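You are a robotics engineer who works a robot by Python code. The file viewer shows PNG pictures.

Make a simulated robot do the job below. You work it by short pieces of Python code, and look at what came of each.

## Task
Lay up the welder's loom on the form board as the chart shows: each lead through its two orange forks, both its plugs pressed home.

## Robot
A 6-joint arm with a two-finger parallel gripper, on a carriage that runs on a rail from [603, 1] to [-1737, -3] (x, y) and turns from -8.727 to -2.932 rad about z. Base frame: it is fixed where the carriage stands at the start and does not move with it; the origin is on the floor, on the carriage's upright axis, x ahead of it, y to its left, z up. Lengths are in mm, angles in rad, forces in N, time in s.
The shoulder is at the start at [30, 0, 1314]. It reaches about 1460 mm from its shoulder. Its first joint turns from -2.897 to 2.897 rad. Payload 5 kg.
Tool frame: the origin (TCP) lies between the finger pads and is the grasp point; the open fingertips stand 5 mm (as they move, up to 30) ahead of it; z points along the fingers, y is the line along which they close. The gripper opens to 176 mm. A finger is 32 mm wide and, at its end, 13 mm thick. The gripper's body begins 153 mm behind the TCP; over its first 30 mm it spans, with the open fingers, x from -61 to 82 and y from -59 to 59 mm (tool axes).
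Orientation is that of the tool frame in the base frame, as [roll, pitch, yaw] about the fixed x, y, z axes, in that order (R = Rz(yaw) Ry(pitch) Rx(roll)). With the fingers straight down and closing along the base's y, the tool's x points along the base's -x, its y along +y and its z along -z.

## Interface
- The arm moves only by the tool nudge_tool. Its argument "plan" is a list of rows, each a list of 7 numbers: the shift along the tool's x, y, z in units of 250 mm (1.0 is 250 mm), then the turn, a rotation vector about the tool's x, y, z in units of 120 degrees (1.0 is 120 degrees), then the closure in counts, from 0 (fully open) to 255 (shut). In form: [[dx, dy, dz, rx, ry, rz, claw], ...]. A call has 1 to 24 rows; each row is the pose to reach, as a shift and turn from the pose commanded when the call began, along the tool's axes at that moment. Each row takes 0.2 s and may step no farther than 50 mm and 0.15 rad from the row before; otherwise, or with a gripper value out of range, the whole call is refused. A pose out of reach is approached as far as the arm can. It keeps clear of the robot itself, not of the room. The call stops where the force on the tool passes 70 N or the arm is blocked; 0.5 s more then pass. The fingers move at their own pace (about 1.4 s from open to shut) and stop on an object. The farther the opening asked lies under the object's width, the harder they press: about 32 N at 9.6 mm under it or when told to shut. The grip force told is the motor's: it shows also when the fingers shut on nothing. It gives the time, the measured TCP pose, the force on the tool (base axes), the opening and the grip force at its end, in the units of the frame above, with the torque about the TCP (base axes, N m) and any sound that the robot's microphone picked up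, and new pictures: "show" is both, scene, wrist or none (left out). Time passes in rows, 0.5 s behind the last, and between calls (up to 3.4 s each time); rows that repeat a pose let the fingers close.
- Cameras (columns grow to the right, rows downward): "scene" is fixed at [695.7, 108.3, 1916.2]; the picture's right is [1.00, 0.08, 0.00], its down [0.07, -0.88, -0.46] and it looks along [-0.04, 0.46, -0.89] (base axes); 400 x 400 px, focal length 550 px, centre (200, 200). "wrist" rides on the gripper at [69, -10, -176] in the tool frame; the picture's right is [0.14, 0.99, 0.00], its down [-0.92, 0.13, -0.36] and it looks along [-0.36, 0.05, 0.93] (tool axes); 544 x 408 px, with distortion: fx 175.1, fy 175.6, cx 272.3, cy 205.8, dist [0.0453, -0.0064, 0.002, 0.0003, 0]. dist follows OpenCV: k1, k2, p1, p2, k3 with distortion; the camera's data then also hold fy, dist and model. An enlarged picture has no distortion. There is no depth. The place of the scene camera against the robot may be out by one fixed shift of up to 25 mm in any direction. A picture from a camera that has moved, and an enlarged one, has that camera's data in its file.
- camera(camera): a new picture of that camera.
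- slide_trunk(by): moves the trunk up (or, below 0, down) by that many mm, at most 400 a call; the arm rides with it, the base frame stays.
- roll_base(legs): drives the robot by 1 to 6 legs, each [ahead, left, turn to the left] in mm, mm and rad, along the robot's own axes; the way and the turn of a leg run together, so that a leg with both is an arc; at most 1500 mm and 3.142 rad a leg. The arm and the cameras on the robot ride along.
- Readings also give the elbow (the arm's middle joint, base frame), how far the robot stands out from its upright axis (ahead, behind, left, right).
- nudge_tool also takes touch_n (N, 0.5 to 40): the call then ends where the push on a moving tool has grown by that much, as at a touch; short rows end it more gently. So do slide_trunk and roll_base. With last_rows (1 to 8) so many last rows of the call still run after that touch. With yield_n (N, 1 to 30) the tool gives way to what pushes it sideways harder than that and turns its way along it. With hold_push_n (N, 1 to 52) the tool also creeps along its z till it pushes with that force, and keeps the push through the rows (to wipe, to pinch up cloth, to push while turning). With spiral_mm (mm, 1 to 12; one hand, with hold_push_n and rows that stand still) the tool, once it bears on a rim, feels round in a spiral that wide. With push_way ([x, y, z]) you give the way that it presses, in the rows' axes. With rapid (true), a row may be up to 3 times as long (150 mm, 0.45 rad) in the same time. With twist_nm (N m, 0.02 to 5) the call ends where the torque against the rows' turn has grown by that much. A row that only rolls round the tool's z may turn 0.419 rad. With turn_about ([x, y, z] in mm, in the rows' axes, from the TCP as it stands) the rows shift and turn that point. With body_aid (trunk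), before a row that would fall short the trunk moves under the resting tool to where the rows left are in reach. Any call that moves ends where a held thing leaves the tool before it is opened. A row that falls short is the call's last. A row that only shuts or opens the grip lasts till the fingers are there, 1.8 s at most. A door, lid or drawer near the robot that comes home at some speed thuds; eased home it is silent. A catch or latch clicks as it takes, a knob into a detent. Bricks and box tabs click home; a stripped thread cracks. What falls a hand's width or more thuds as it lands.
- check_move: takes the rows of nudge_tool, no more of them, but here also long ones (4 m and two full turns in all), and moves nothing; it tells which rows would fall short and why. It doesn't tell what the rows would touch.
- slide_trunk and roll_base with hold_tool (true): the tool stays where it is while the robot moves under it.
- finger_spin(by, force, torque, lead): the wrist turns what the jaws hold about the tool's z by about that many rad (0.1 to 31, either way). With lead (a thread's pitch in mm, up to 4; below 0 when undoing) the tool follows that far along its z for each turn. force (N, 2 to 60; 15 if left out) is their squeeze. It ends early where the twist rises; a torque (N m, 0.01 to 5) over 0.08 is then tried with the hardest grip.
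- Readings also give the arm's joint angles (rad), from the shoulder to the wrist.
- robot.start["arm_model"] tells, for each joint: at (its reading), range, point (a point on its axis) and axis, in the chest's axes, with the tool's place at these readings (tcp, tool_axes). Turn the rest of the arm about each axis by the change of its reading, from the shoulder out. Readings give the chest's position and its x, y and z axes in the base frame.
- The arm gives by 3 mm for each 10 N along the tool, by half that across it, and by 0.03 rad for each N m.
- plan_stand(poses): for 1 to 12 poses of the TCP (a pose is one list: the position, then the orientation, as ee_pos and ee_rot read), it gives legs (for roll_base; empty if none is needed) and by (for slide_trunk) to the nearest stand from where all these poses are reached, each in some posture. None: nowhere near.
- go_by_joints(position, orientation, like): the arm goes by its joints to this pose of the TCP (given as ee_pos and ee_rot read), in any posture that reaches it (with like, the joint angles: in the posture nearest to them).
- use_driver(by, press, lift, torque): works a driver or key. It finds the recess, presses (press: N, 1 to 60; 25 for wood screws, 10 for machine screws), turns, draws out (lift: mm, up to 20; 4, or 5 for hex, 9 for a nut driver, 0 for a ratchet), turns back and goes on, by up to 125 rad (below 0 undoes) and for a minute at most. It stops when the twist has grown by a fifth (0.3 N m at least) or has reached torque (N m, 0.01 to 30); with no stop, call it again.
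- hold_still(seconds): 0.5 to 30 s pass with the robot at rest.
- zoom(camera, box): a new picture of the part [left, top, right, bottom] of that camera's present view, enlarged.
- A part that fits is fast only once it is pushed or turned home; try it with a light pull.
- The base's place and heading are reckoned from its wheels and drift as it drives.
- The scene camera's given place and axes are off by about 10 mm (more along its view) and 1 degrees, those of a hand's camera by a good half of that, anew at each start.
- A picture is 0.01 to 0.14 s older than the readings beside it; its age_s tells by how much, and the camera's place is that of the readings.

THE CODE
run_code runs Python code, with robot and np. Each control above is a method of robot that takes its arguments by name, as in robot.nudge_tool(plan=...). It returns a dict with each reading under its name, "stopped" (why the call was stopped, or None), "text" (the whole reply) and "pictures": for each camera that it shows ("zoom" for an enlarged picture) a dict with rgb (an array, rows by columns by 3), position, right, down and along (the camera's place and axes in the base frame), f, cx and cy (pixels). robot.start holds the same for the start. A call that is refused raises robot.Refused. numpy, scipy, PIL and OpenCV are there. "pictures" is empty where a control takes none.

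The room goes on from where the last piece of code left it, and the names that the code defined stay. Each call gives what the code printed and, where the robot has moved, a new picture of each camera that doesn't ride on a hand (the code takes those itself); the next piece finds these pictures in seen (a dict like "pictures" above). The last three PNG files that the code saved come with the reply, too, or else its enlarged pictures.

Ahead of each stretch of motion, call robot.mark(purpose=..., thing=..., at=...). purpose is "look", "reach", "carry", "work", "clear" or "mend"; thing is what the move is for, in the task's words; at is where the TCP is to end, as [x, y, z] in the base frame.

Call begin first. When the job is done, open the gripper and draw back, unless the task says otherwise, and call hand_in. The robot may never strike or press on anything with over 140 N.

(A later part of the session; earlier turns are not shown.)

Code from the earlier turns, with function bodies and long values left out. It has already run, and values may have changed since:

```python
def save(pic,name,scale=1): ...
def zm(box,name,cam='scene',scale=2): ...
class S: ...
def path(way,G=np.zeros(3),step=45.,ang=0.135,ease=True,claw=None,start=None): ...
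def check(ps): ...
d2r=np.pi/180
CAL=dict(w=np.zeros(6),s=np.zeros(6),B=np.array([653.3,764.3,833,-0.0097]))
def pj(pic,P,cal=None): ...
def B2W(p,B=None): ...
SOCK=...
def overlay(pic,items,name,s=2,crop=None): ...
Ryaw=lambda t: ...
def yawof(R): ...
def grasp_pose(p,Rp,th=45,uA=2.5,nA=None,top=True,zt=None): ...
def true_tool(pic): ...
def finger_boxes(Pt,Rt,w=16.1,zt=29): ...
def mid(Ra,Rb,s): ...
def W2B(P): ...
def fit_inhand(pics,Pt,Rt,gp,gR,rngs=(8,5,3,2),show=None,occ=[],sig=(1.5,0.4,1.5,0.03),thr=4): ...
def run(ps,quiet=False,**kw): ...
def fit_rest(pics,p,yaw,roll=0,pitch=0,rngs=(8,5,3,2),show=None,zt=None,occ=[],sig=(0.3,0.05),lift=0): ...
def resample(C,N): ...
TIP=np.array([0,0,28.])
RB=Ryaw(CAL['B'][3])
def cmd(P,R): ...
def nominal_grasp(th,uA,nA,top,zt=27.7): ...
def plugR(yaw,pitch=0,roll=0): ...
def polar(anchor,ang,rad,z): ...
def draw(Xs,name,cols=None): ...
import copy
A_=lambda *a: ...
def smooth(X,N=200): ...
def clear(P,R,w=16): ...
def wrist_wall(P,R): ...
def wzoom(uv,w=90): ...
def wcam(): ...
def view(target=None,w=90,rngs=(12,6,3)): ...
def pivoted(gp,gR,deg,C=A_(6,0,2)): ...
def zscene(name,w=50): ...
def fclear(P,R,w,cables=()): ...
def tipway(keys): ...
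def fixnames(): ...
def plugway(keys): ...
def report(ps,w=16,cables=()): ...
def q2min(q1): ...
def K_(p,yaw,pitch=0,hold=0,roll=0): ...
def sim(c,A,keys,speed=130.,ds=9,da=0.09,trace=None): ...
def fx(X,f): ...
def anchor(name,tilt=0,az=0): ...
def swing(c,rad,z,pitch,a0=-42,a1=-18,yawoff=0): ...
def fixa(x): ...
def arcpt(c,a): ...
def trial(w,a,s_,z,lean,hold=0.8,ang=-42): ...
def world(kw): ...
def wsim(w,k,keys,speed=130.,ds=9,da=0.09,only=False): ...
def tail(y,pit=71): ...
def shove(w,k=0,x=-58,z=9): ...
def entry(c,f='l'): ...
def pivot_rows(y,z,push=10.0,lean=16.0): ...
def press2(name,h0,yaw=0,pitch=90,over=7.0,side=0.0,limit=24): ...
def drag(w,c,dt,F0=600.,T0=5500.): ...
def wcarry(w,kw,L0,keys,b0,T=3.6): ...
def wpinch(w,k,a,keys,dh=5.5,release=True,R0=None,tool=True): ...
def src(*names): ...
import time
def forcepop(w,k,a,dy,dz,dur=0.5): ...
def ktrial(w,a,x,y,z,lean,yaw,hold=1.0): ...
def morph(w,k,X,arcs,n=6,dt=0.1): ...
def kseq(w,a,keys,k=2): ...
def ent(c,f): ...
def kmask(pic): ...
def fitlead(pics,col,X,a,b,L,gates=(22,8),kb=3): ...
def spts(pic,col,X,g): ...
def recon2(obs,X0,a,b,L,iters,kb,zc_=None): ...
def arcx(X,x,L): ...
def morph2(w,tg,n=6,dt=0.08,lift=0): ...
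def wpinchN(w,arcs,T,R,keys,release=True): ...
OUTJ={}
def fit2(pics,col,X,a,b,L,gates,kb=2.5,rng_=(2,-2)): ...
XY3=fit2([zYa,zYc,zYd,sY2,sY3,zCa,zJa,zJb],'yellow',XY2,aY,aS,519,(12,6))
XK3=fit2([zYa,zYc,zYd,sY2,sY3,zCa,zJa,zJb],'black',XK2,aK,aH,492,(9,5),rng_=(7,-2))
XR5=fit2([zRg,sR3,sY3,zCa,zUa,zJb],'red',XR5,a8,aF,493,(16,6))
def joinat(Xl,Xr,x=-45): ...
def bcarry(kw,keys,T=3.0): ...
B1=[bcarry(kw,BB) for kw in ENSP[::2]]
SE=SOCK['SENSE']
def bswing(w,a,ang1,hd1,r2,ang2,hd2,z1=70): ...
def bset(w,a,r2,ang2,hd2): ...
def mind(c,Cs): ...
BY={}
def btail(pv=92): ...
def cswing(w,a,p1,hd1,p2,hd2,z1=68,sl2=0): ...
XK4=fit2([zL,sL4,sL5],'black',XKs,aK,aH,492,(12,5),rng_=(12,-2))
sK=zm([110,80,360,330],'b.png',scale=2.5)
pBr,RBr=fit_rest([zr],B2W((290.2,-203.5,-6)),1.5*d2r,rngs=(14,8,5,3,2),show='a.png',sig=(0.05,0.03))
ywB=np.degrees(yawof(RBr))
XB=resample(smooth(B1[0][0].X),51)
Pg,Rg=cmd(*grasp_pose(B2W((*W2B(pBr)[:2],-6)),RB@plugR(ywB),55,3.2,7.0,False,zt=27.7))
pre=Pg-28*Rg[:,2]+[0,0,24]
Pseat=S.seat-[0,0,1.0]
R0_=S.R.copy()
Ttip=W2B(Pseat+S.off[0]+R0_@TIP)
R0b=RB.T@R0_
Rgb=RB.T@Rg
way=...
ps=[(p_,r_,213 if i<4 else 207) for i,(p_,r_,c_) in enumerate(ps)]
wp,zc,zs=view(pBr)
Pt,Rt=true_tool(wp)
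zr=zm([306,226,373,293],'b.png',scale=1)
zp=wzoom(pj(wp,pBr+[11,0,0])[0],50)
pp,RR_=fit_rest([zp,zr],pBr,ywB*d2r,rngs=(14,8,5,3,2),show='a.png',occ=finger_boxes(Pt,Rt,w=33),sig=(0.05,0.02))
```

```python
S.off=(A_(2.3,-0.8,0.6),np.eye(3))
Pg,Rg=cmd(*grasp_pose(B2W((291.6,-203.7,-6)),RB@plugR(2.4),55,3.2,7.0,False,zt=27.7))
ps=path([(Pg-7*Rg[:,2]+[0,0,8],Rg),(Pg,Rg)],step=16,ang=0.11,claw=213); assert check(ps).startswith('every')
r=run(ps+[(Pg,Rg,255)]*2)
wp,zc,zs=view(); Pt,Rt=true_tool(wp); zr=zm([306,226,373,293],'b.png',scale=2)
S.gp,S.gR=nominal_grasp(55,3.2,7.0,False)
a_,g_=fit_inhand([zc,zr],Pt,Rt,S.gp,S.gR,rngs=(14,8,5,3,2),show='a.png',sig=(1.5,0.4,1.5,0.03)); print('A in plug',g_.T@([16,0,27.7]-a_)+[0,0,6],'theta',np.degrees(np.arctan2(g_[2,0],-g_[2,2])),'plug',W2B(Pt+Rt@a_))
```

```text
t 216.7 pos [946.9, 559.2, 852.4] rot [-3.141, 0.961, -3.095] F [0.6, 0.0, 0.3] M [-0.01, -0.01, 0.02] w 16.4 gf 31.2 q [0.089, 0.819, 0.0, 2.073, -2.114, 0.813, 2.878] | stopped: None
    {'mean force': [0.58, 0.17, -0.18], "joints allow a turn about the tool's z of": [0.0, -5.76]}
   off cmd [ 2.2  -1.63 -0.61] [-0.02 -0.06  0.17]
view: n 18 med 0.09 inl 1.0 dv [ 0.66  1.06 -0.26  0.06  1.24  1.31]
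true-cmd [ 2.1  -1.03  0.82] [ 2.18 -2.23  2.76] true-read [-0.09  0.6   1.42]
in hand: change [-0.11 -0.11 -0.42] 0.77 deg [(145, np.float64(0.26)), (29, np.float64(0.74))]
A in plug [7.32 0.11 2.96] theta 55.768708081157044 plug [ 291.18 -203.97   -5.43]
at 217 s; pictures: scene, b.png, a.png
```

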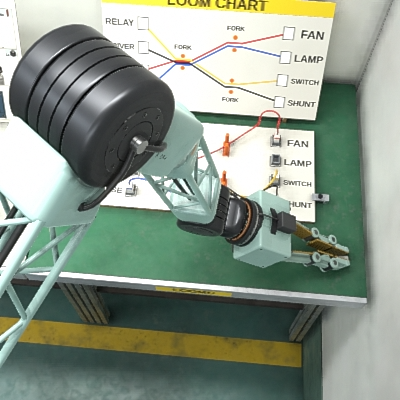

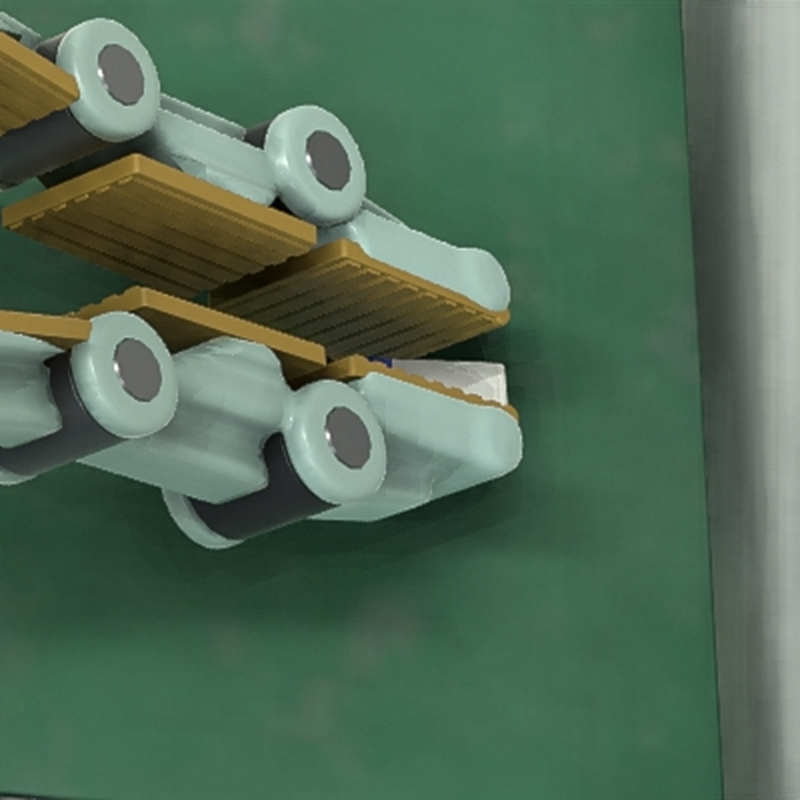

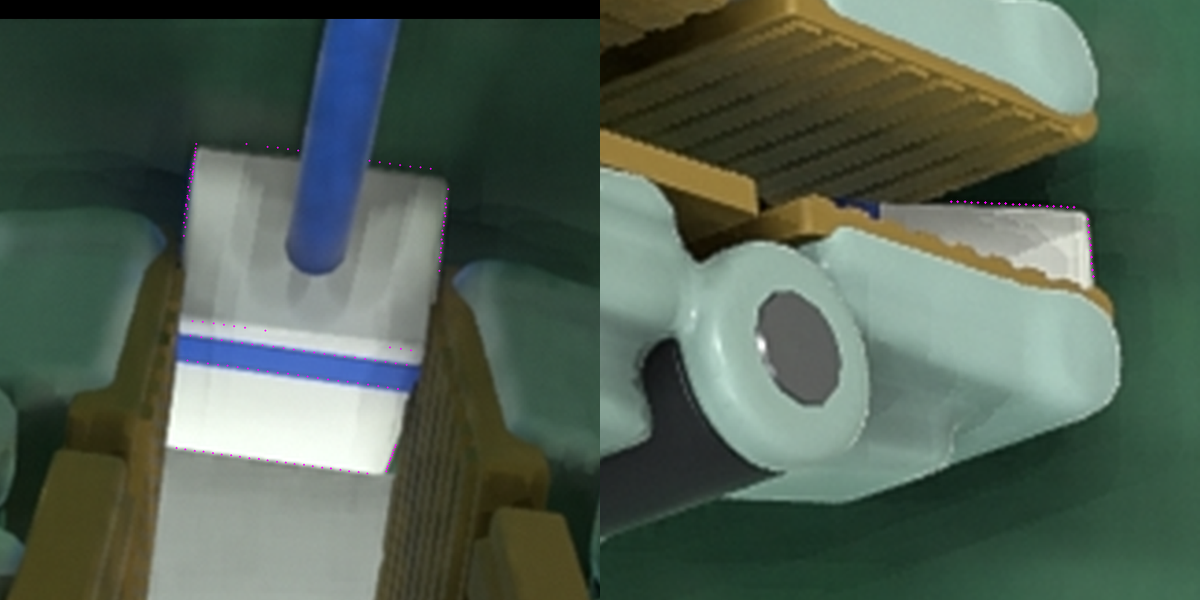

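```python
fixnames(); t0=time.time()
S.gp,S.gR=a_,g_; S.gp[1]=0; S.off=(A_(1.8,-1.2,0.8),np.eye(3))
CAB=[resample(smooth(X),30) for X in (XR5,joinat(XY3,OUTJ['A',0][1].X),joinat(XK3,OUTJ['A',0][2].X))]; LOOPS=[C[C[:,0]>85] for C in CAB]
upL=[K_((286,-201,40),2,0),K_(polar(SE,-13,445,170),-6,0),K_(polar(SE,-3,436,242),0,-4),K_(polar(SE,16,432,238),15,-2),K_(polar(SE,26,436,195),24,8)]
dnL=[K_((228,92,140),18,26),K_((178,58,95),8,52),K_((143,34,66),2,67),K_((131,27,45),0,72)]
BU=[]
for m_ in (0,1):
    w=copy.deepcopy(B1[m_]); w[0].loose=False
    o=wsim(w,0,[K_((291.6,-203.7,-6),2.4,0,0.5)]+upL[:-1]+[upL[-1][:2]+(1.2,)]); BU.append(o); o2=wsim(o,0,dnL+btail())
    print(m_,fx(o[0].X,'u'),mind(o[0],LOOPS),[fx(X[0],'u') for X,F in o2[0].at[:4]],fx(o2[0].X,'cu'),ent(o2[0],'u'),mind(o2[0],LOOPS)); BY['c',m_]=o2
ps=path(plugway([k[:2] for k in upL]),G=S.gp,step=36,ang=0.12); report(ps,16,LOOPS)
ps2=path(plugway([k[:2] for k in dnL]),G=S.gp,step=28,ang=0.12,start=ps[-1][:2]); report(ps2,16,LOOPS); print([wrist_wall(p_,r_)[0] for p_,r_,c_ in ps2],time.time()-t0)
draw([BU[0][0].X,BU[1][0].X,BY['c',0][0].X,BY['c',1][0].X]+CAB,'b.png',['blue','cyan','green','magenta','pink','gold','gray'])
```

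```text
0 u[[-62.7, 65.2]] [np.float64(44.5), np.float64(41.0), np.float64(14.8)] ['u[[-78.1, 26.8]]', 'u[[-55.6, 8.7]]', 'u[[7.1, 81.3]]', 'u[[11.7, 81.2]]'] c[[-93.4, 53.2]] u[[-35.6, 28.3]] (-74.3, 42.1) [np.float64(29.7), np.float64(48.5), np.float64(82.1)]
1 u[[-44.6, 52.8]] [np.float64(31.5), np.float64(33.5), np.float64(7.6)] ['u[[-50.0, 10.0]]', 'u[[-34.9, 5.0]]', 'u[[-34.5, 5.5]]', 'u[[-35.8, 5.3]]'] c[[-60.5, 68.5]] u[[-26.7, 14.4]] (-46.0, 39.3) [np.float64(22.8), np.float64(48.5), np.float64(104.1)]
[ 305. -202.   23.] 255 {'chart': 302, 'wall': 43, 'posts': 118, 'board': 60, 'table': 22} {'cab0': 234.0, 'cab1': 56.2, 'cab2': 34.3} [ 0.08  2.08 -2.09  0.81  2.85]
[ 302. -200.   58.] 255 {'chart': 307, 'wall': 47, 'posts': 130, 'board': 81, 'table': 56} {'cab0': 231.4, 'cab1': 72.2, 'cab2': 45.8} [ 0.07  2.07 -2.02  0.8   2.79]
[ 298. -197.   92.] 255 {'chart': 312, 'wall': 51, 'posts': 137, 'board': 107, 'table': 90} {'cab0': 228.6, 'cab1': 95.1, 'cab2': 68.0} [ 0.05  2.05 -1.9   0.79  2.69]
[ 294. -193.  126.] 255 {'chart': 320, 'wall': 55, 'posts': 152, 'board': 132, 'table': 124} {'cab0': 230.4, 'cab1': 121.4, 'cab2': 97.2} [ 0.04  2.02 -1.79  0.79  2.59]
[ 291. -188.  159.] 255 {'chart': 325, 'wall': 58, 'posts': 172, 'board': 160, 'table': 158} {'cab0': 234.8, 'cab1': 145.7, 'cab2': 123.3} [ 0.02  1.98 -1.66  0.81  2.48]
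[ 290. -177.  192.] 255 {'chart': 328, 'wall': 58, 'posts': 194, 'board': 188, 'table': 191} {'cab0': 241.7, 'cab1': 166.2, 'cab2': 146.9} [ 0.    1.95 -1.59  0.82  2.4 ]
[ 291. -157.  221.] 255 {'chart': 326, 'wall': 59, 'posts': 212, 'board': 212, 'table': 219} {'cab0': 246.8, 'cab1': 181.1, 'cab2': 166.8} [-0.01  1.92 -1.58  0.83  2.35]
[ 291. -130.  244.] 255 {'chart': 316, 'wall': 59, 'posts': 226, 'board': 233, 'table': 242} {'cab0': 246.9, 'cab1': 194.0, 'cab2': 183.6} [-0.03  1.88 -1.57  0.83  2.3 ]
[291. -97. 253.] 255 {'chart': 296, 'wall': 59, 'posts': 228, 'board': 242, 'table': 251} {'cab0': 233.2, 'cab1': 198.3, 'cab2': 189.4} [-0.04  1.84 -1.58  0.83  2.28]
[288. -61. 253.] 255 {'chart': 267, 'wall': 61, 'posts': 229, 'board': 241, 'table': 251} {'cab0': 212.3, 'cab1': 197.6, 'cab2': 190.1} [-0.05  1.8  -1.59  0.78  2.24]
[284. -25. 252.] 255 {'chart': 238, 'wall': 65, 'posts': 229, 'board': 239, 'table': 250} {'cab0': 193.6, 'cab1': 196.4, 'cab2': 191.1} [-0.07  1.77 -1.6   0.75  2.2 ]
[277.  10. 250.] 255 {'chart': 206, 'wall': 71, 'posts': 230, 'board': 237, 'table': 249} {'cab0': 178.1, 'cab1': 197.3, 'cab2': 196.3} [-0.08  1.73 -1.6   0.71  2.17]
[270.  46. 248.] 255 {'chart': 175, 'wall': 77, 'posts': 231, 'board': 235, 'table': 247} {'cab0': 167.0, 'cab1': 200.4, 'cab2': 206.0} [-0.09  1.69 -1.59  0.66  2.11]
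[262.  78. 235.] 255 {'chart': 141, 'wall': 84, 'posts': 233, 'board': 222, 'table': 234} {'cab0': 152.0, 'cab1': 199.4, 'cab2': 211.8} [-0.09  1.63 -1.46  0.58  1.94]
[253. 106. 213.] 255 {'chart': 108, 'wall': 91, 'posts': 226, 'board': 201, 'table': 213} {'cab0': 133.4, 'cab1': 194.3, 'cab2': 212.2} [-0.09  1.57 -1.32  0.52  1.78]
[248. 117. 203.] 255 {'chart': 93, 'wall': 95, 'posts': 223, 'board': 191, 'table': 203} {'cab0': 125.8, 'cab1': 191.9, 'cab2': 213.0} [-0.09  1.55 -1.26  0.5   1.7 ]
every row is in reach
[248. 114. 190.] 255 {'chart': 90, 'wall': 94, 'posts': 222, 'board': 179, 'table': 191} {'cab0': 116.6, 'cab1': 182.6, 'cab2': 205.1} [-0.08  1.52 -1.1   0.51  1.56]
[248. 108. 168.] 255 {'chart': 86, 'wall': 94, 'posts': 218, 'board': 158, 'table': 170} {'cab0': 101.1, 'cab1': 166.9, 'cab2': 191.6} [-0.06  1.45 -0.84  0.55  1.34]
[247. 101. 149.] 255 {'chart': 83, 'wall': 95, 'posts': 208, 'board': 141, 'table': 153} {'cab0': 88.4, 'cab1': 153.1, 'cab2': 179.8} [-0.04  1.38 -0.63  0.63  1.16]
[244.  94. 134.] 255 {'chart': 82, 'wall': 98, 'posts': 199, 'board': 127, 'table': 139} {'cab0': 78.0, 'cab1': 140.9, 'cab2': 169.1} [-0.02  1.31 -0.46  0.72  1.03]
[236.  86. 121.] 255 {'chart': 83, 'wall': 96, 'posts': 188, 'board': 115, 'table': 127} {'cab0': 65.0, 'cab1': 127.4, 'cab2': 157.0} [-0.    1.26 -0.33  0.81  0.94]
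[223.  77. 110.] 255 {'chart': 85, 'wall': 87, 'posts': 171, 'board': 105, 'table': 117} {'cab0': 49.8, 'cab1': 109.8, 'cab2': 144.1} [ 0.01  1.21 -0.22  0.9   0.89]
[208.  68.  98.] 255 {'chart': 87, 'wall': 80, 'posts': 153, 'board': 96, 'table': 108} {'cab0': 33.4, 'cab1': 91.9, 'cab2': 131.1} [ 0.03  1.16 -0.13  0.99  0.85]
[194.  59.  86.] 255 {'chart': 89, 'wall': 73, 'posts': 136, 'board': 86, 'table': 98} {'cab0': 19.1, 'cab1': 74.6, 'cab2': 118.1} [ 0.05  1.12 -0.04  1.08  0.83]
[180.  49.  75.] 255 {'chart': 93, 'wall': 65, 'posts': 119, 'board': 74, 'table': 86} {'cab0': 15.3, 'cab1': 57.9, 'cab2': 104.6} [0.07 1.1  0.04 1.15 0.81]
[165.  38.  61.] 255 {'chart': 96, 'wall': 57, 'posts': 102, 'board': 59, 'table': 71} {'cab0': 13.0, 'cab1': 43.4, 'cab2': 91.9} [0.09 1.09 0.12 1.21 0.8 ]
[151.  30.  42.] 255 {'chart': 96, 'wall': 49, 'posts': 86, 'board': 38, 'table': 50} {'cab0': 17.8, 'cab1': 32.5, 'cab2': 78.4} [0.11 1.08 0.2  1.25 0.79]
[146.  27.  32.] 255 {'chart': 96, 'wall': 41, 'posts': 81, 'board': 28, 'table': 40} {'cab0': 20.1, 'cab1': 25.0, 'cab2': 72.9} [0.12 1.09 0.23 1.26 0.78]
every row is in reach
[278, 254, 230, 205, 182, 161, 140, 118, 95, 73, 54, 47] 9.455573320388794
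at 217 s; pictures: scene, b.png
```

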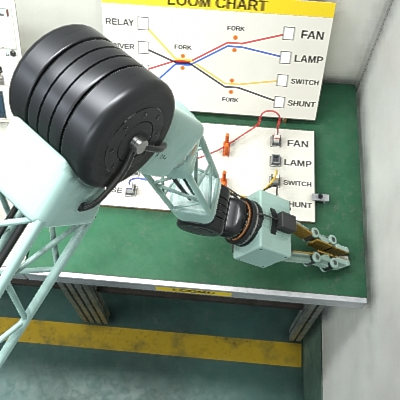

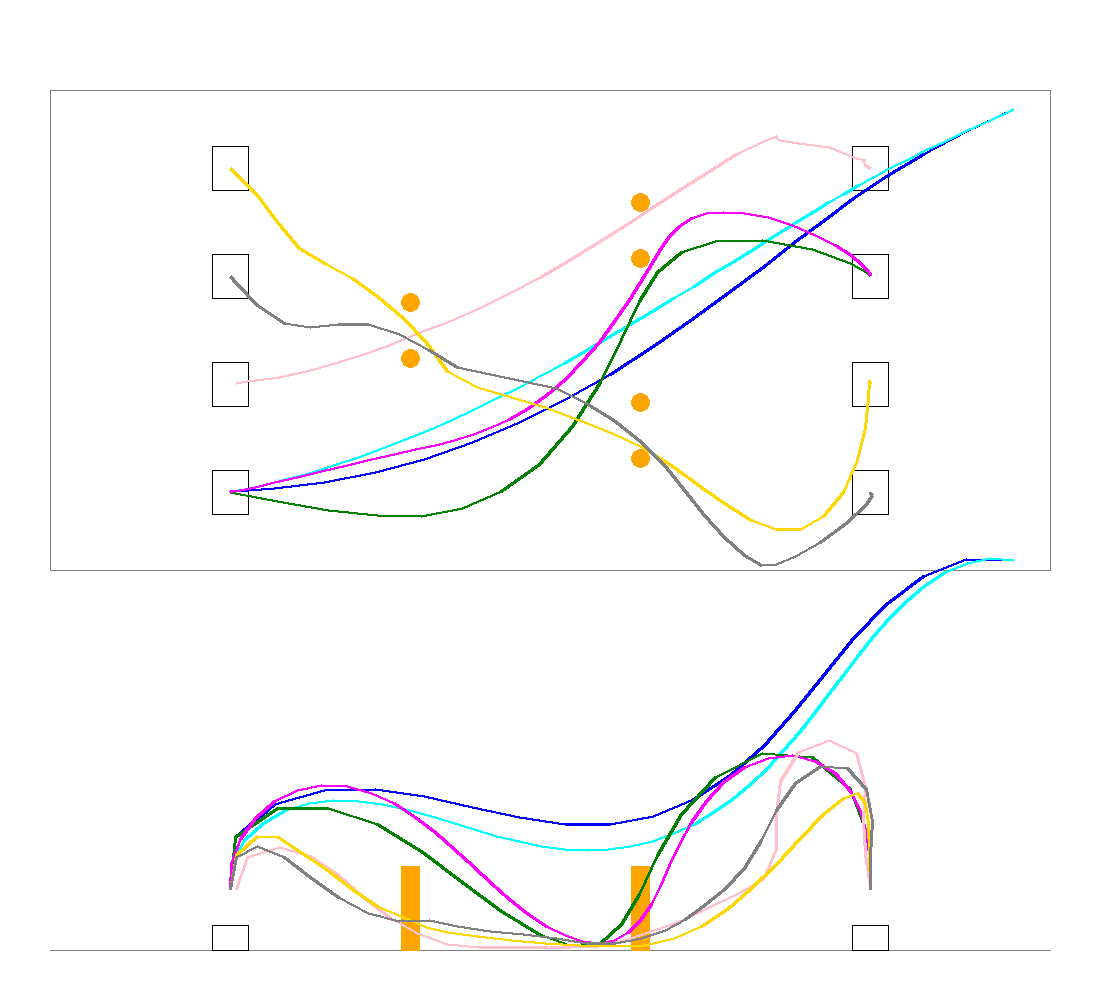

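```python
upL=[K_((286,-201,40),2,0),K_(polar(SE,-13.5,447,178),-6,0),K_(polar(SE,-4,436,255),0,-4),K_(polar(SE,14,433,250),13,-2),K_(polar(SE,25,438,200),23,8)]
ps=path(plugway([k[:2] for k in upL]),G=S.gp,step=36,ang=0.12); assert check(ps).startswith('every')
print(max(np.linalg.norm(W2B(p_+S.off[0]+r_@S.gp)-[-160,-81,30.5]) for p_,r_,c_ in ps))
robot.mark(purpose='carry',thing='blue lead over the other leads',at=[float(v) for v in ps[-1][0]])
r=run(ps)
s4=zm([110,70,330,290],'b.png',scale=1); wp=wcam(); save(wp,'w.png',2)
BU=[]
for m_ in (0,1):
    w=copy.deepcopy(B1[m_]); w[0].loose=False
    BU.append(wsim(w,0,[K_((291.6,-203.7,-6),2.4,0,0.5)]+upL[:-1]+[upL[-1][:2]+(1.0,)]))
print([fx(w[0].X,'cu') for w in BU])
overlay(s4,[(pj(s4,B2W(smooth(w[0].X))),col) for w,col in zip(BU,[(255,0,255),(0,255,255)])],'b.png',3)
```

```text
490.0697567607492
t 220.4 pos [895.4, 867.8, 1059.7] rot [3.14, 0.835, -2.746] F [0.8, 0.0, 1.0] M [-0.02, 0.01, -0.01] w 16.4 gf 31.6 q [-0.08, 0.703, 0.0, 1.546, -1.243, 0.513, 1.693] | stopped: None
    {"joints allow a turn about the tool's z of": [1.222, -4.712]}
   off cmd [ 1.43 -0.3   0.65] [ 0.08 -0.04 -0.34]
['c[[-66.2, 79.8]] u[[-63.9, 70.6]]', 'c[[-54.4, 71.6]] u[[-47.7, 58.5]]']
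at 221 s; pictures: scene, w.png, b.png
```

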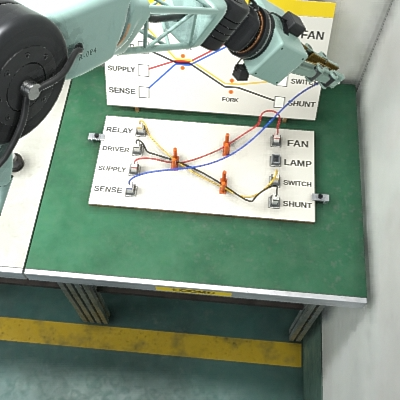

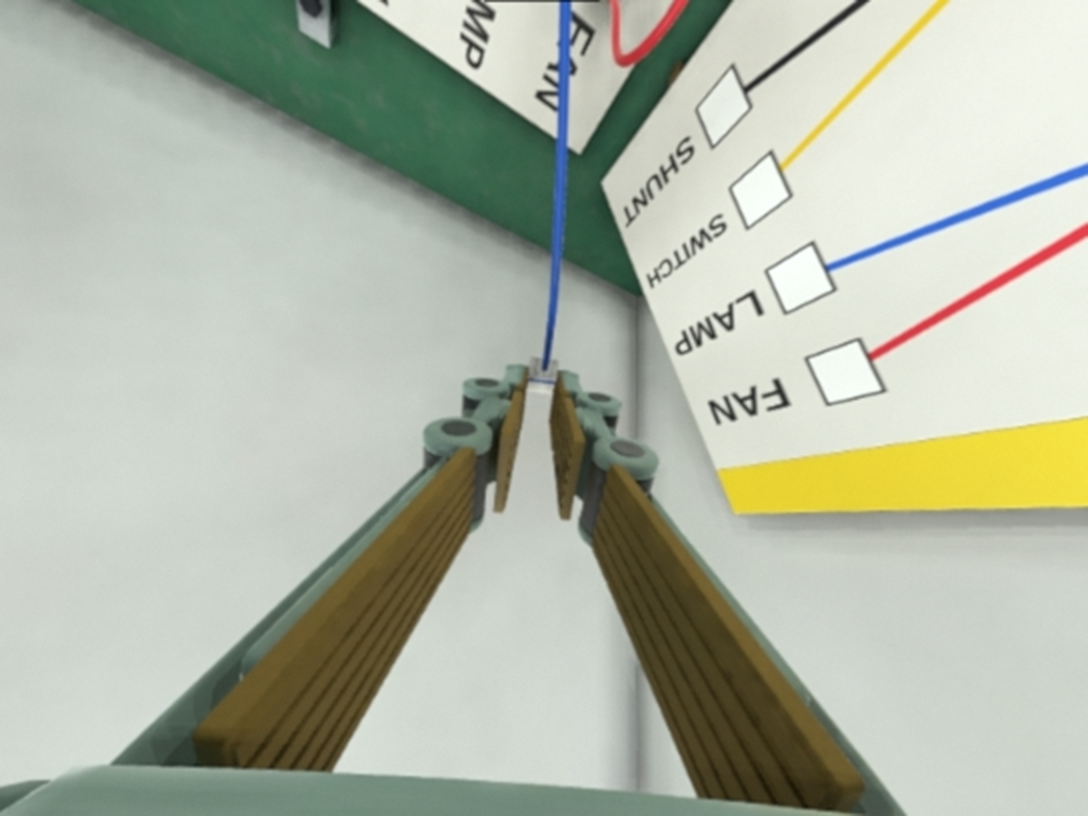

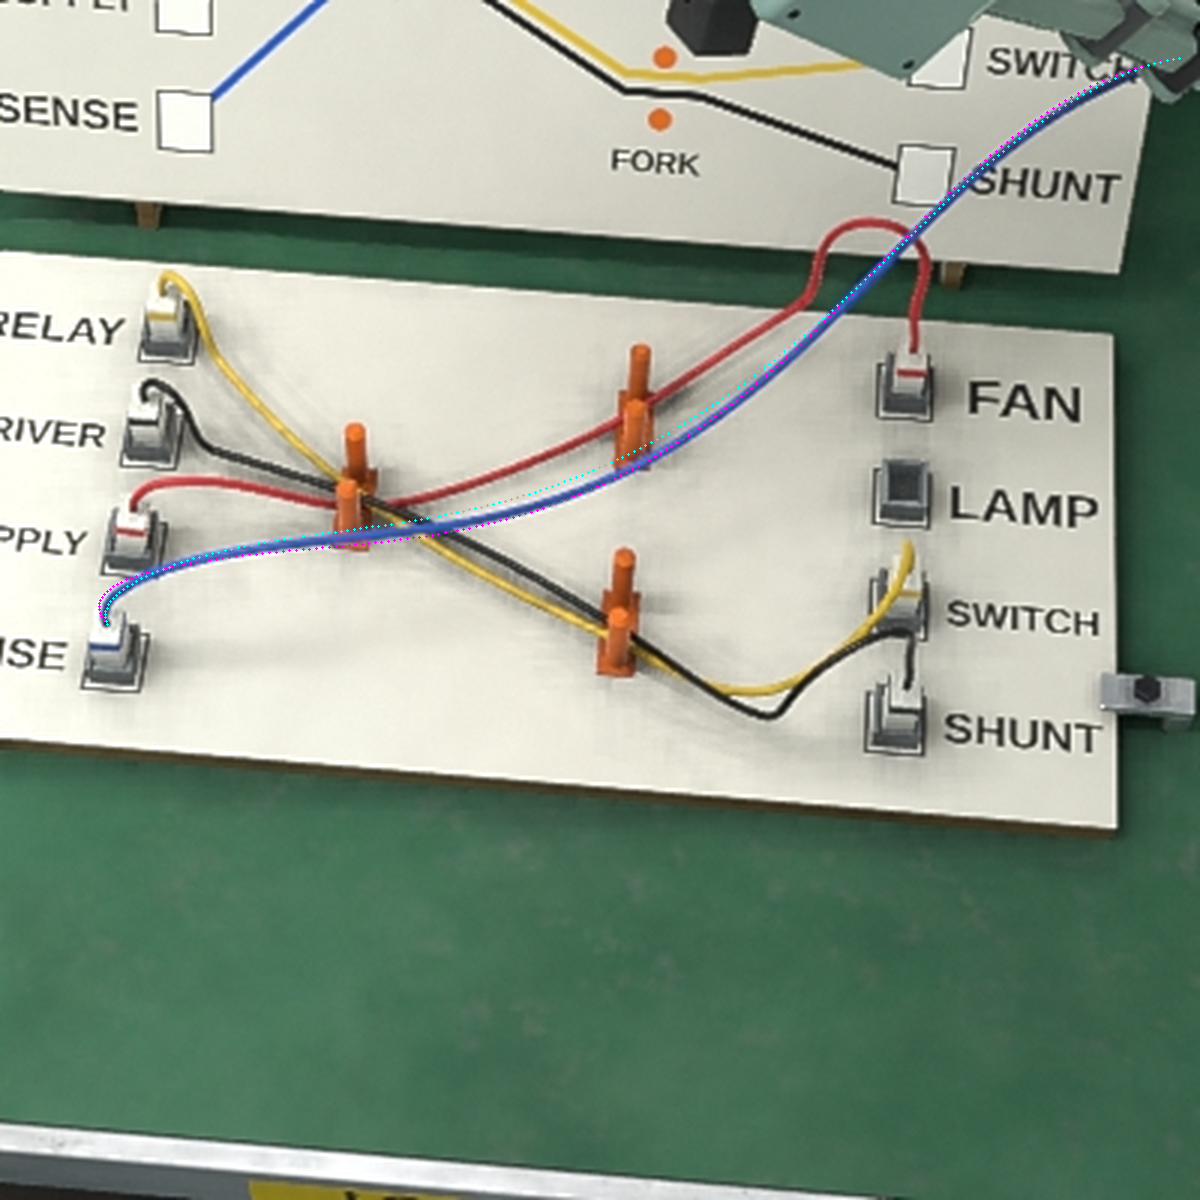

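```python
fixnames(); t0=time.time()
OPT={'a':[K_((246,100,145),20,18),K_((222,74,108),14,36),K_((178,46,88),6,54),K_((143,30,64),1,67),K_((131,27,45),0,72)],
     'b':[K_((252,104,135),20,14),K_((240,84,92),16,28),K_((190,48,78),7,50),K_((146,30,62),1,66),K_((131,27,45),0,72)]}
for n_,dn in OPT.items():
    for m_ in (0,1):
        o2=wsim(BU[m_],0,dn+btail()); BY[n_,m_]=o2
        print(n_,m_,ent(o2[0],'u'),[fx(X[0],'u') for X,F in o2[0].at[:5]],fx(o2[0].X,'cu'),mind(o2[0],LOOPS),'lower post',round(min(np.linalg.norm(smooth(X,300)[smooth(X,300)[:,2]<44][:,:2]-[45,-36],axis=1).min() for X in o2[0].tr),1))
    ps2=path(plugway([k[:2] for k in dn]),G=S.gp,step=28,ang=0.12); print([float(fclear(p_+S.off[0],r_,16,LOOPS)['cab0']) for p_,r_,c_ in ps2],[clear(p_+S.off[0],r_)['chart'] for p_,r_,c_ in ps2],check(ps2))
print(time.time()-t0)
```

```text
a 0 (-69.8, 41.1) ['u[[-69.8, 41.1]]', 'u[[-79.1, 5.7]]', 'u[[-53.9, 7.3]]', 'u[[-49.3, 8.0]]', 'u[[-51.0, 7.5]]'] c[[-93.8, 51.6]] u[[-37.3, 31.1]] [np.float64(29.8), np.float64(48.5), np.float64(82.4)] lower post 5.1
a 1 (-48.6, 43.8) ['u[[-50.1, 26.5]]', 'u[[-59.7, 1.8]]', 'u[[-50.2, 3.3]]', 'u[[-39.8, 5.8]]', 'u[[-43.5, 5.4]]'] c[[-89.8, 48.7]] u[[-62.8, 41.7]] [np.float64(19.9), np.float64(48.6), np.float64(92.8)] lower post 16.9
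[122.6, 106.0, 93.0, 80.3, 66.4, 54.5, 42.6, 29.8, 21.0, 17.6, 19.4, 20.1] [94, 84, 77, 77, 81, 85, 90, 95, 98, 100, 98, 96] every row is in reach
b 0 (-64.6, 42.1) ['u[[-64.6, 38.9]]', 'u[[-78.3, 3.5]]', 'u[[-61.3, 3.1]]', 'u[[-51.9, 5.5]]', 'u[[-54.3, 5.0]]'] c[[-94.0, 52.5]] u[[-34.6, 31.3]] [np.float64(22.6), np.float64(48.5), np.float64(83.5)] lower post 5.2
b 1 (-48.2, 40.4) ['u[[-48.6, 25.2]]', 'u[[-57.2, 2.1]]', 'u[[-48.6, 2.9]]', 'u[[-39.1, 5.5]]', 'u[[-42.2, 5.1]]'] c[[-119.0, 47.4]] u[[-106.1, 21.4]] [np.float64(16.7), np.float64(47.4), np.float64(58.2)] lower post 5.7
[123.2, 108.3, 93.8, 80.3, 67.7, 60.4, 49.5, 37.3, 26.5, 18.3, 17.0, 19.4, 20.1] [94, 83, 70, 65, 66, 72, 79, 86, 91, 96, 98, 97, 96] every row is in reach
10.21951174736023
at 221 s; pictures: scene
```

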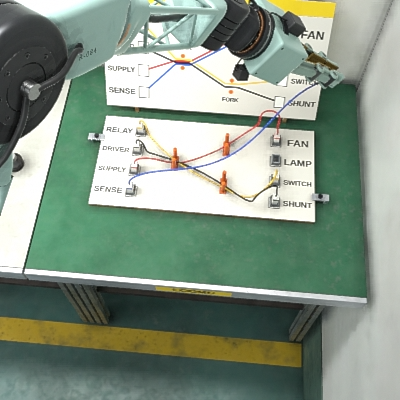

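```python
fixnames(); t0=time.time()
OPT={'c':[K_((228,108,158),22,22),K_((185,72,122),14,46),K_((148,39,84),4,65),K_((131,27,45),0,72)],
     'd':[K_((222,122,170),27,18),K_((180,88,140),20,42),K_((146,44,100),7,62),K_((131,27,45),0,72)],
     'e':[K_((225,130,175),30,12),K_((205,110,140),26,30),K_((172,66,112),14,52),K_((144,35,78),4,66),K_((131,27,45),0,72)]}
for n_,dn in OPT.items():
    for m_ in (0,1):
        o2=wsim(BU[m_],0,dn+btail()); BY[n_,m_]=o2
        print(n_,m_,ent(o2[0],'u'),[fx(X[0],'u') for X,F in o2[0].at[:len(dn)]],fx(o2[0].X,'cu'),[float(v) for v in mind(o2[0],LOOPS)],'lower post',round(min(np.linalg.norm(smooth(X,300)[smooth(X,300)[:,2]<44][:,:2]-[45,-36],axis=1).min() for X in o2[0].tr),1))
    ps2=path(plugway([k[:2] for k in dn]),G=S.gp,step=28,ang=0.12); print([float(fclear(p_+S.off[0],r_,16,LOOPS)['cab0']) for p_,r_,c_ in ps2],[clear(p_+S.off[0],r_)['chart'] for p_,r_,c_ in ps2],check(ps2))
print(time.time()-t0)
draw([BY[n_,m_][0].X for n_ in OPT for m_ in (0,1)]+CAB,'b.png',['blue','cyan','green','magenta','purple','brown','pink','gold','gray'])
```

```text
c 0 (-78.7, 38.1) ['u[[-74.0, 44.1]]', 'u[[-77.7, 10.5]]', 'u[[-7.3, 80.5]]', 'u[[6.2, 81.7]]'] c[[-100.3, 54.6]] u[[-38.2, 31.6]] [28.9, 48.5, 81.5] lower post 5.2
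c 1 (-46.2, 38.6) ['u[[-45.3, 26.7]]', 'u[[-45.9, 3.2]]', 'u[[-34.6, 6.6]]', 'u[[-36.1, 6.6]]'] c[[-60.7, 63.2]] u[[-27.1, 14.5]] [20.3, 48.5, 104.1] lower post 28.5
[121.8, 105.4, 91.8, 76.1, 58.1, 40.4, 25.4, 14.0, 15.9, 16.6, 18.0, 20.1] [93, 82, 75, 75, 80, 86, 90, 95, 98, 99, 96, 96] every row is in reach
d 0 (-79.8, 41.2) ['u[[-67.9, 52.2]]', 'u[[-78.4, 17.3]]', 'u[[-16.7, 95.3]]', 'u[[-0.9, 84.5]]'] c[[-134.1, 44.9]] u[[-104.4, 30.8]] [26.7, 48.5, 60.0] lower post 5.0
d 1 (-42.2, 39.6) ['u[[-41.0, 35.4]]', 'u[[-45.1, 3.9]]', 'u[[-33.8, 6.6]]', 'u[[-34.8, 6.7]]'] c[[-44.2, 58.6]] u[[-24.8, 12.4]] [18.0, 48.5, 104.1] lower post 31.1
[121.9, 105.7, 89.2, 72.1, 55.0, 38.1, 22.8, 11.8, 15.5, 17.7, 18.0, 20.1] [87, 70, 67, 71, 77, 83, 90, 97, 101, 100, 96, 96] every row is in reach
e 0 (-78.7, 38.6) ['u[[-60.1, 57.4]]', 'u[[-79.5, 26.7]]', 'u[[-72.8, 13.0]]', 'u[[-5.9, 87.6]]', 'u[[6.3, 81.0]]'] c[[-100.3, 54.4]] u[[-39.7, 31.2]] [25.7, 48.5, 80.2] lower post 5.0
e 1 (-39.2, 42.7) ['u[[-39.2, 42.7]]', 'u[[-50.0, 5.1]]', 'u[[-48.1, 3.4]]', 'u[[-39.0, 6.1]]', 'u[[-42.0, 6.0]]'] c[[-75.4, 57.8]] u[[-28.2, 43.2]] [14.5, 48.5, 101.4] lower post 24.1
[125.3, 112.2, 96.5, 80.3, 65.0, 50.1, 35.7, 22.4, 11.0, 15.4, 17.4, 18.7, 20.1] [86, 66, 61, 62, 64, 70, 77, 84, 91, 97, 100, 97, 96] every row is in reach
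14.807740926742554
at 221 s; pictures: scene, b.png
```

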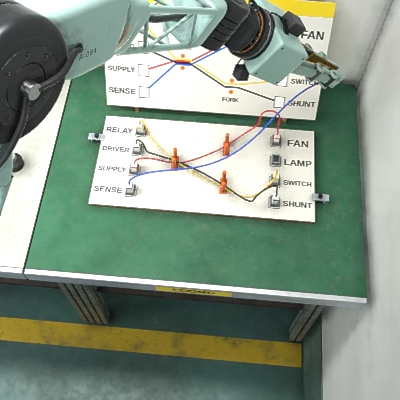

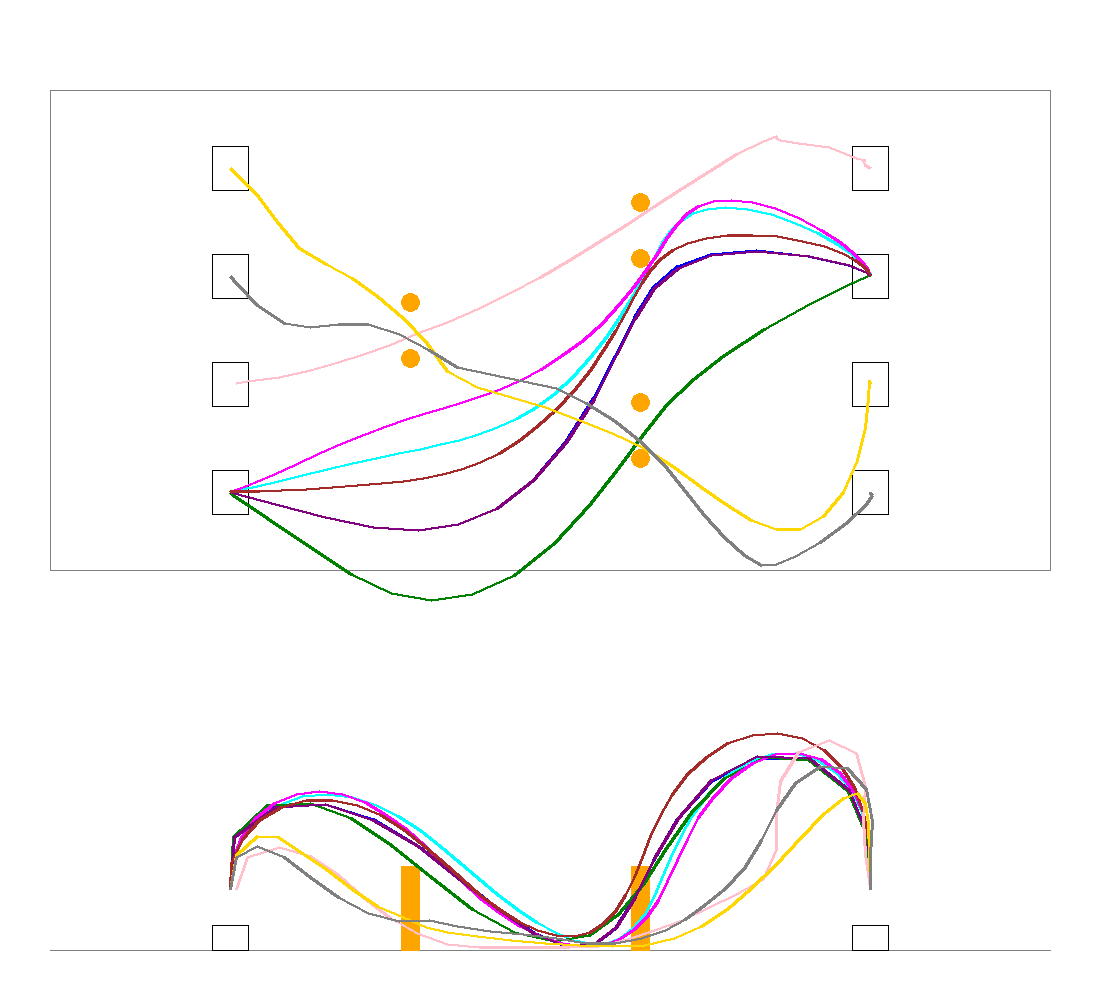

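```python
dnL=[K_((232,103,152),21,22),K_((185,67,114),12,47),K_((147,37,78),3,65),K_((131,27,45),0,72)]
ps=path(plugway([k[:2] for k in dnL]),G=S.gp,step=28,ang=0.12); assert check(ps).startswith('every')
print([float(fclear(p_+S.off[0],r_,16,LOOPS)['cab0']) for p_,r_,c_ in ps])
robot.mark(purpose='carry',thing='right plug of the blue lead to the LAMP socket',at=[float(v) for v in ps[-1][0]])
r=run(ps)
wp,zc,zs=view(rngs=(16,8,3)); Pt,Rt=true_tool(wp); sz=zscene('LAMP',66)
a_,g_=fit_inhand([zc,sz],Pt,Rt,S.gp,S.gR,sig=(1.5,0.4,1.5,0.02),show='a.png'); print('A in plug',g_.T@([16,0,27.7]-a_)+[0,0,6],'plug',W2B(Pt+Rt@a_))
save(wp,'w.png',2); s6=zm([120,90,330,250],'b.png',scale=2.5)
```

```text
[120.8, 103.8, 91.8, 77.9, 60.6, 43.0, 27.8, 16.2, 16.2, 15.9, 18.1, 20.1]
t 223.7 pos [815.7, 790.3, 890.9] rot [3.141, -0.286, -3.138] F [-0.9, -0.4, -0.4] M [0.06, 0.02, -0.02] w 16.4 gf 31.4 q [0.124, 0.986, 0.0, 1.084, 0.229, 1.265, 0.775] | stopped: None
    {"joints allow a turn about the tool's z of": [2.094, -3.665]}
   off cmd [ 2.42 -1.72 -0.93] [0.03 0.16 0.12]
view: n 88 med 0.02 inl 1.0 dv [ 0.05 -0.28 -0.26  0.85 -0.34  0.25]
true-cmd [ 2.68 -3.17  1.5 ] [3.73 1.93 1.43] true-read [ 0.26 -1.45  2.43]
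in hand: change [ 0.33 -0.16 -0.21] -0.13 deg [(150, np.float64(0.45)), (94, np.float64(0.55))]
A in plug [7.68 0.16 3.1 ] plug [131.59  24.88  46.04]
at 224 s; pictures: scene, a.png, w.png, b.png
```

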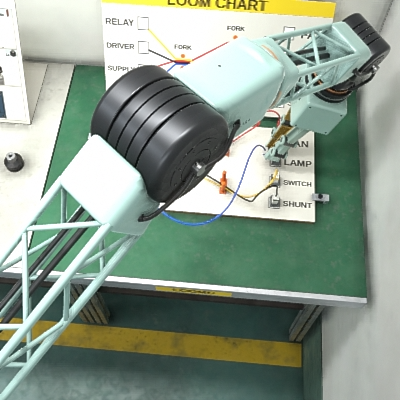

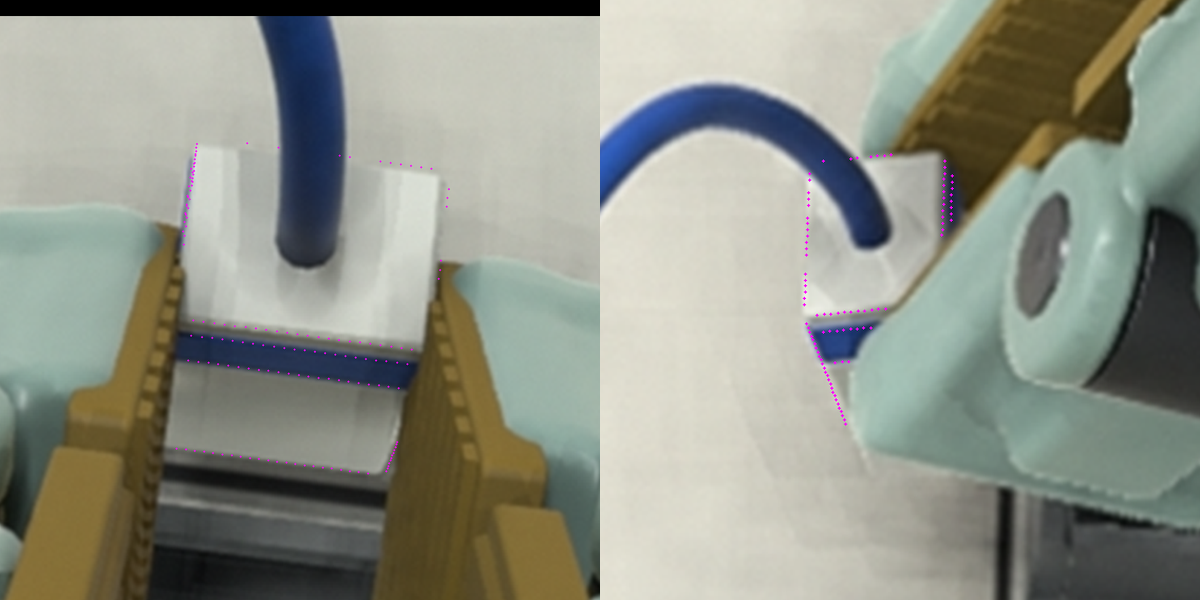

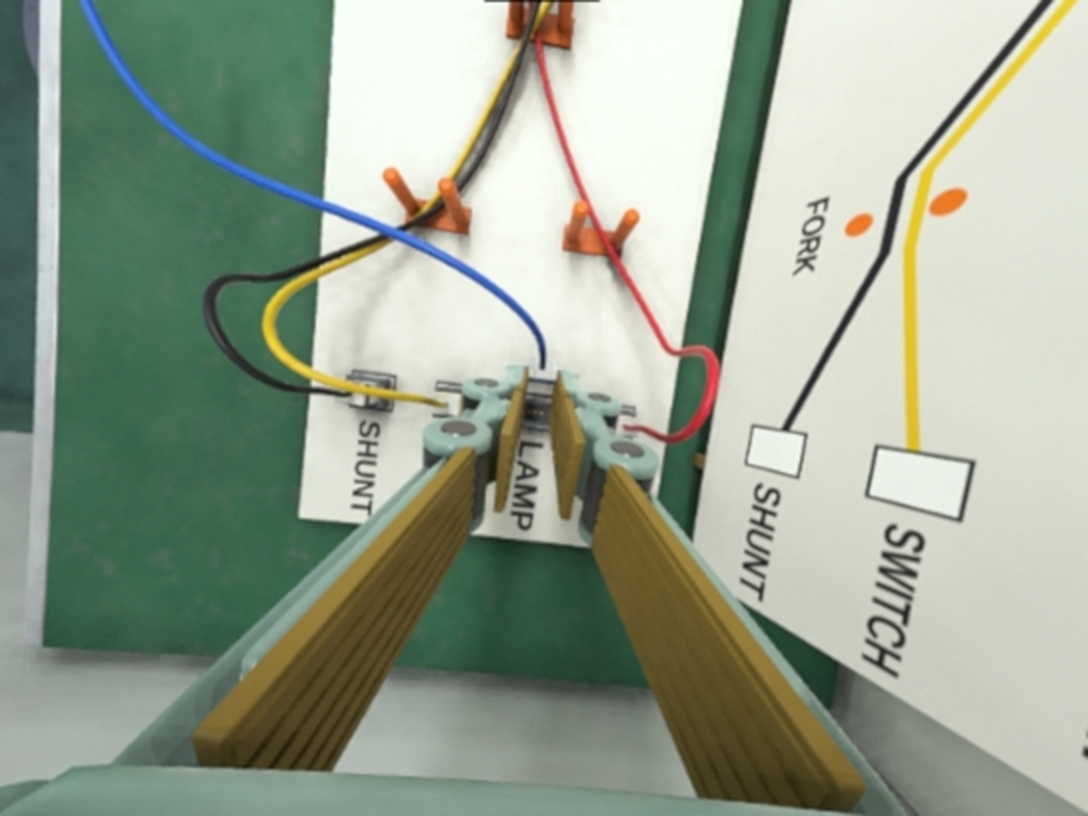

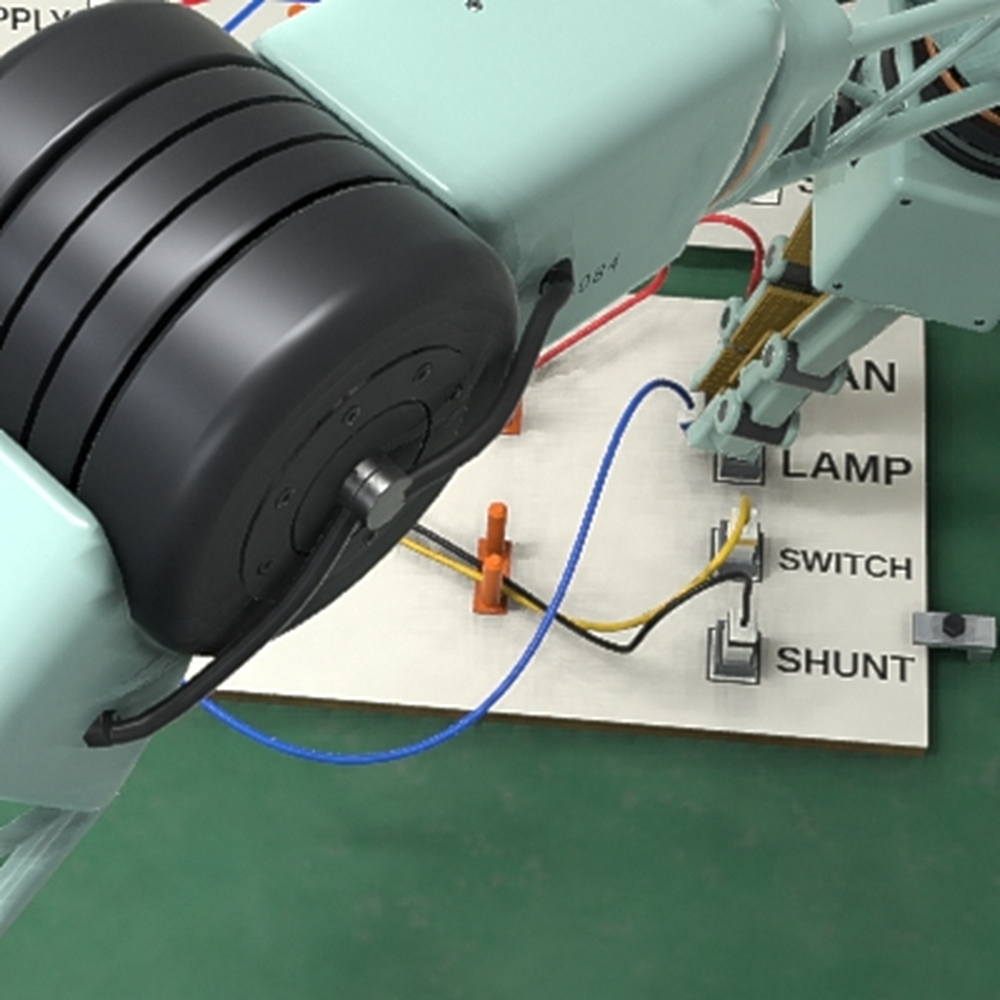

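```python
S.gp,S.gR=a_,g_; S.off=(Pt-S.P+[0,0.4,-0.4],Rt@S.R.T)
ps=pivot_rows(26.5,33.5,10.5); assert check(ps).startswith('every'); print([clear(p_+S.off[0],r_)['wall'] for p_,r_,c_ in ps],wrist_wall(*ps[-1][:2])[0],fclear(ps[-1][0]+S.off[0],ps[-1][1],16,LOOPS))
robot.mark(purpose='work',thing='stand the blue plug upright against the LAMP socket',at=[float(x) for x in ps[-1][0]])
r=run(ps,touch_n=20)
wp,zc,zs=view(); Pt,Rt=true_tool(wp); sz=zscene('LAMP',66)
for dg in (14,19,24):
    gp1,gR1=pivoted(S.gp,S.gR,dg)
    a_,g_=fit_inhand([zc,sz],Pt,Rt,gp1,gR1,rngs=(14,8,5,3,2),sig=(2,0.4,2,0.1),show='a%d.png'%dg,occ=[(B2W((*SOCK['LAMP'],6.25)),Ryaw(CAL['B'][3]),(9.3,11.3,6.9),0)])
    print('theta',np.degrees(np.arctan2(g_[2,0],-g_[2,2])),'A in plug',g_.T@([16,0,27.7]-a_)+[0,0,6],'nose',W2B(Pt+Rt@(a_+28*g_[:,0])))
```

```text
[41, 40, 38, 35, 33, 30, 27] 34 {'posts': np.float64(96.6), 'board': np.float64(16.2), 'cab0': np.float64(20.1), 'cab1': np.float64(21.4), 'cab2': np.float64(72.0)}
t 225.6 pos [827.2, 793.2, 880.0] rot [-3.141, -0.289, -3.139] F [-7.9, -1.2, 2.1] M [-0.07, 0.37, 0.01] w 16.4 gf 31.3 q [0.133, 1.016, 0.0, 1.045, 0.225, 1.281, 0.77] | stopped: None
    {"joints allow a turn about the tool's z of": [2.094, -3.665]}
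   off cmd [-1.09 -0.08  0.17] [0.18 0.67 0.16]
view: n 77 med 0.15 inl 1.0 dv [ 0.06  0.06  0.41 -0.14  0.59  0.77]
true-cmd [-0.86 -2.49  0.36] [6.16 9.61 2.78] true-read [ 0.23 -2.41  0.19]
in hand: change [-0.1   0.25 -0.12] 3.94 deg [(176, np.float64(0.34)), (183, np.float64(0.65))]
theta 73.57916235173178 A in plug [ 9.04 -0.09  4.13] nose [144.5   27.11   5.78]
in hand: change [0.34 0.25 0.19] -1.01 deg [(179, np.float64(0.33)), (186, np.float64(0.7))]
theta 73.62847081857481 A in plug [ 9.06 -0.09  4.14] nose [144.48  27.11   5.79]
in hand: change [0.55 0.35 0.84] -1.94 deg [(219, np.float64(0.23)), (152, np.float64(0.95))]
theta 77.70251539878369 A in plug [ 8.75 -0.19  4.61] nose [142.64  27.21   5.44]
at 226 s; pictures: scene, a14.png, a19.png, a24.png
```

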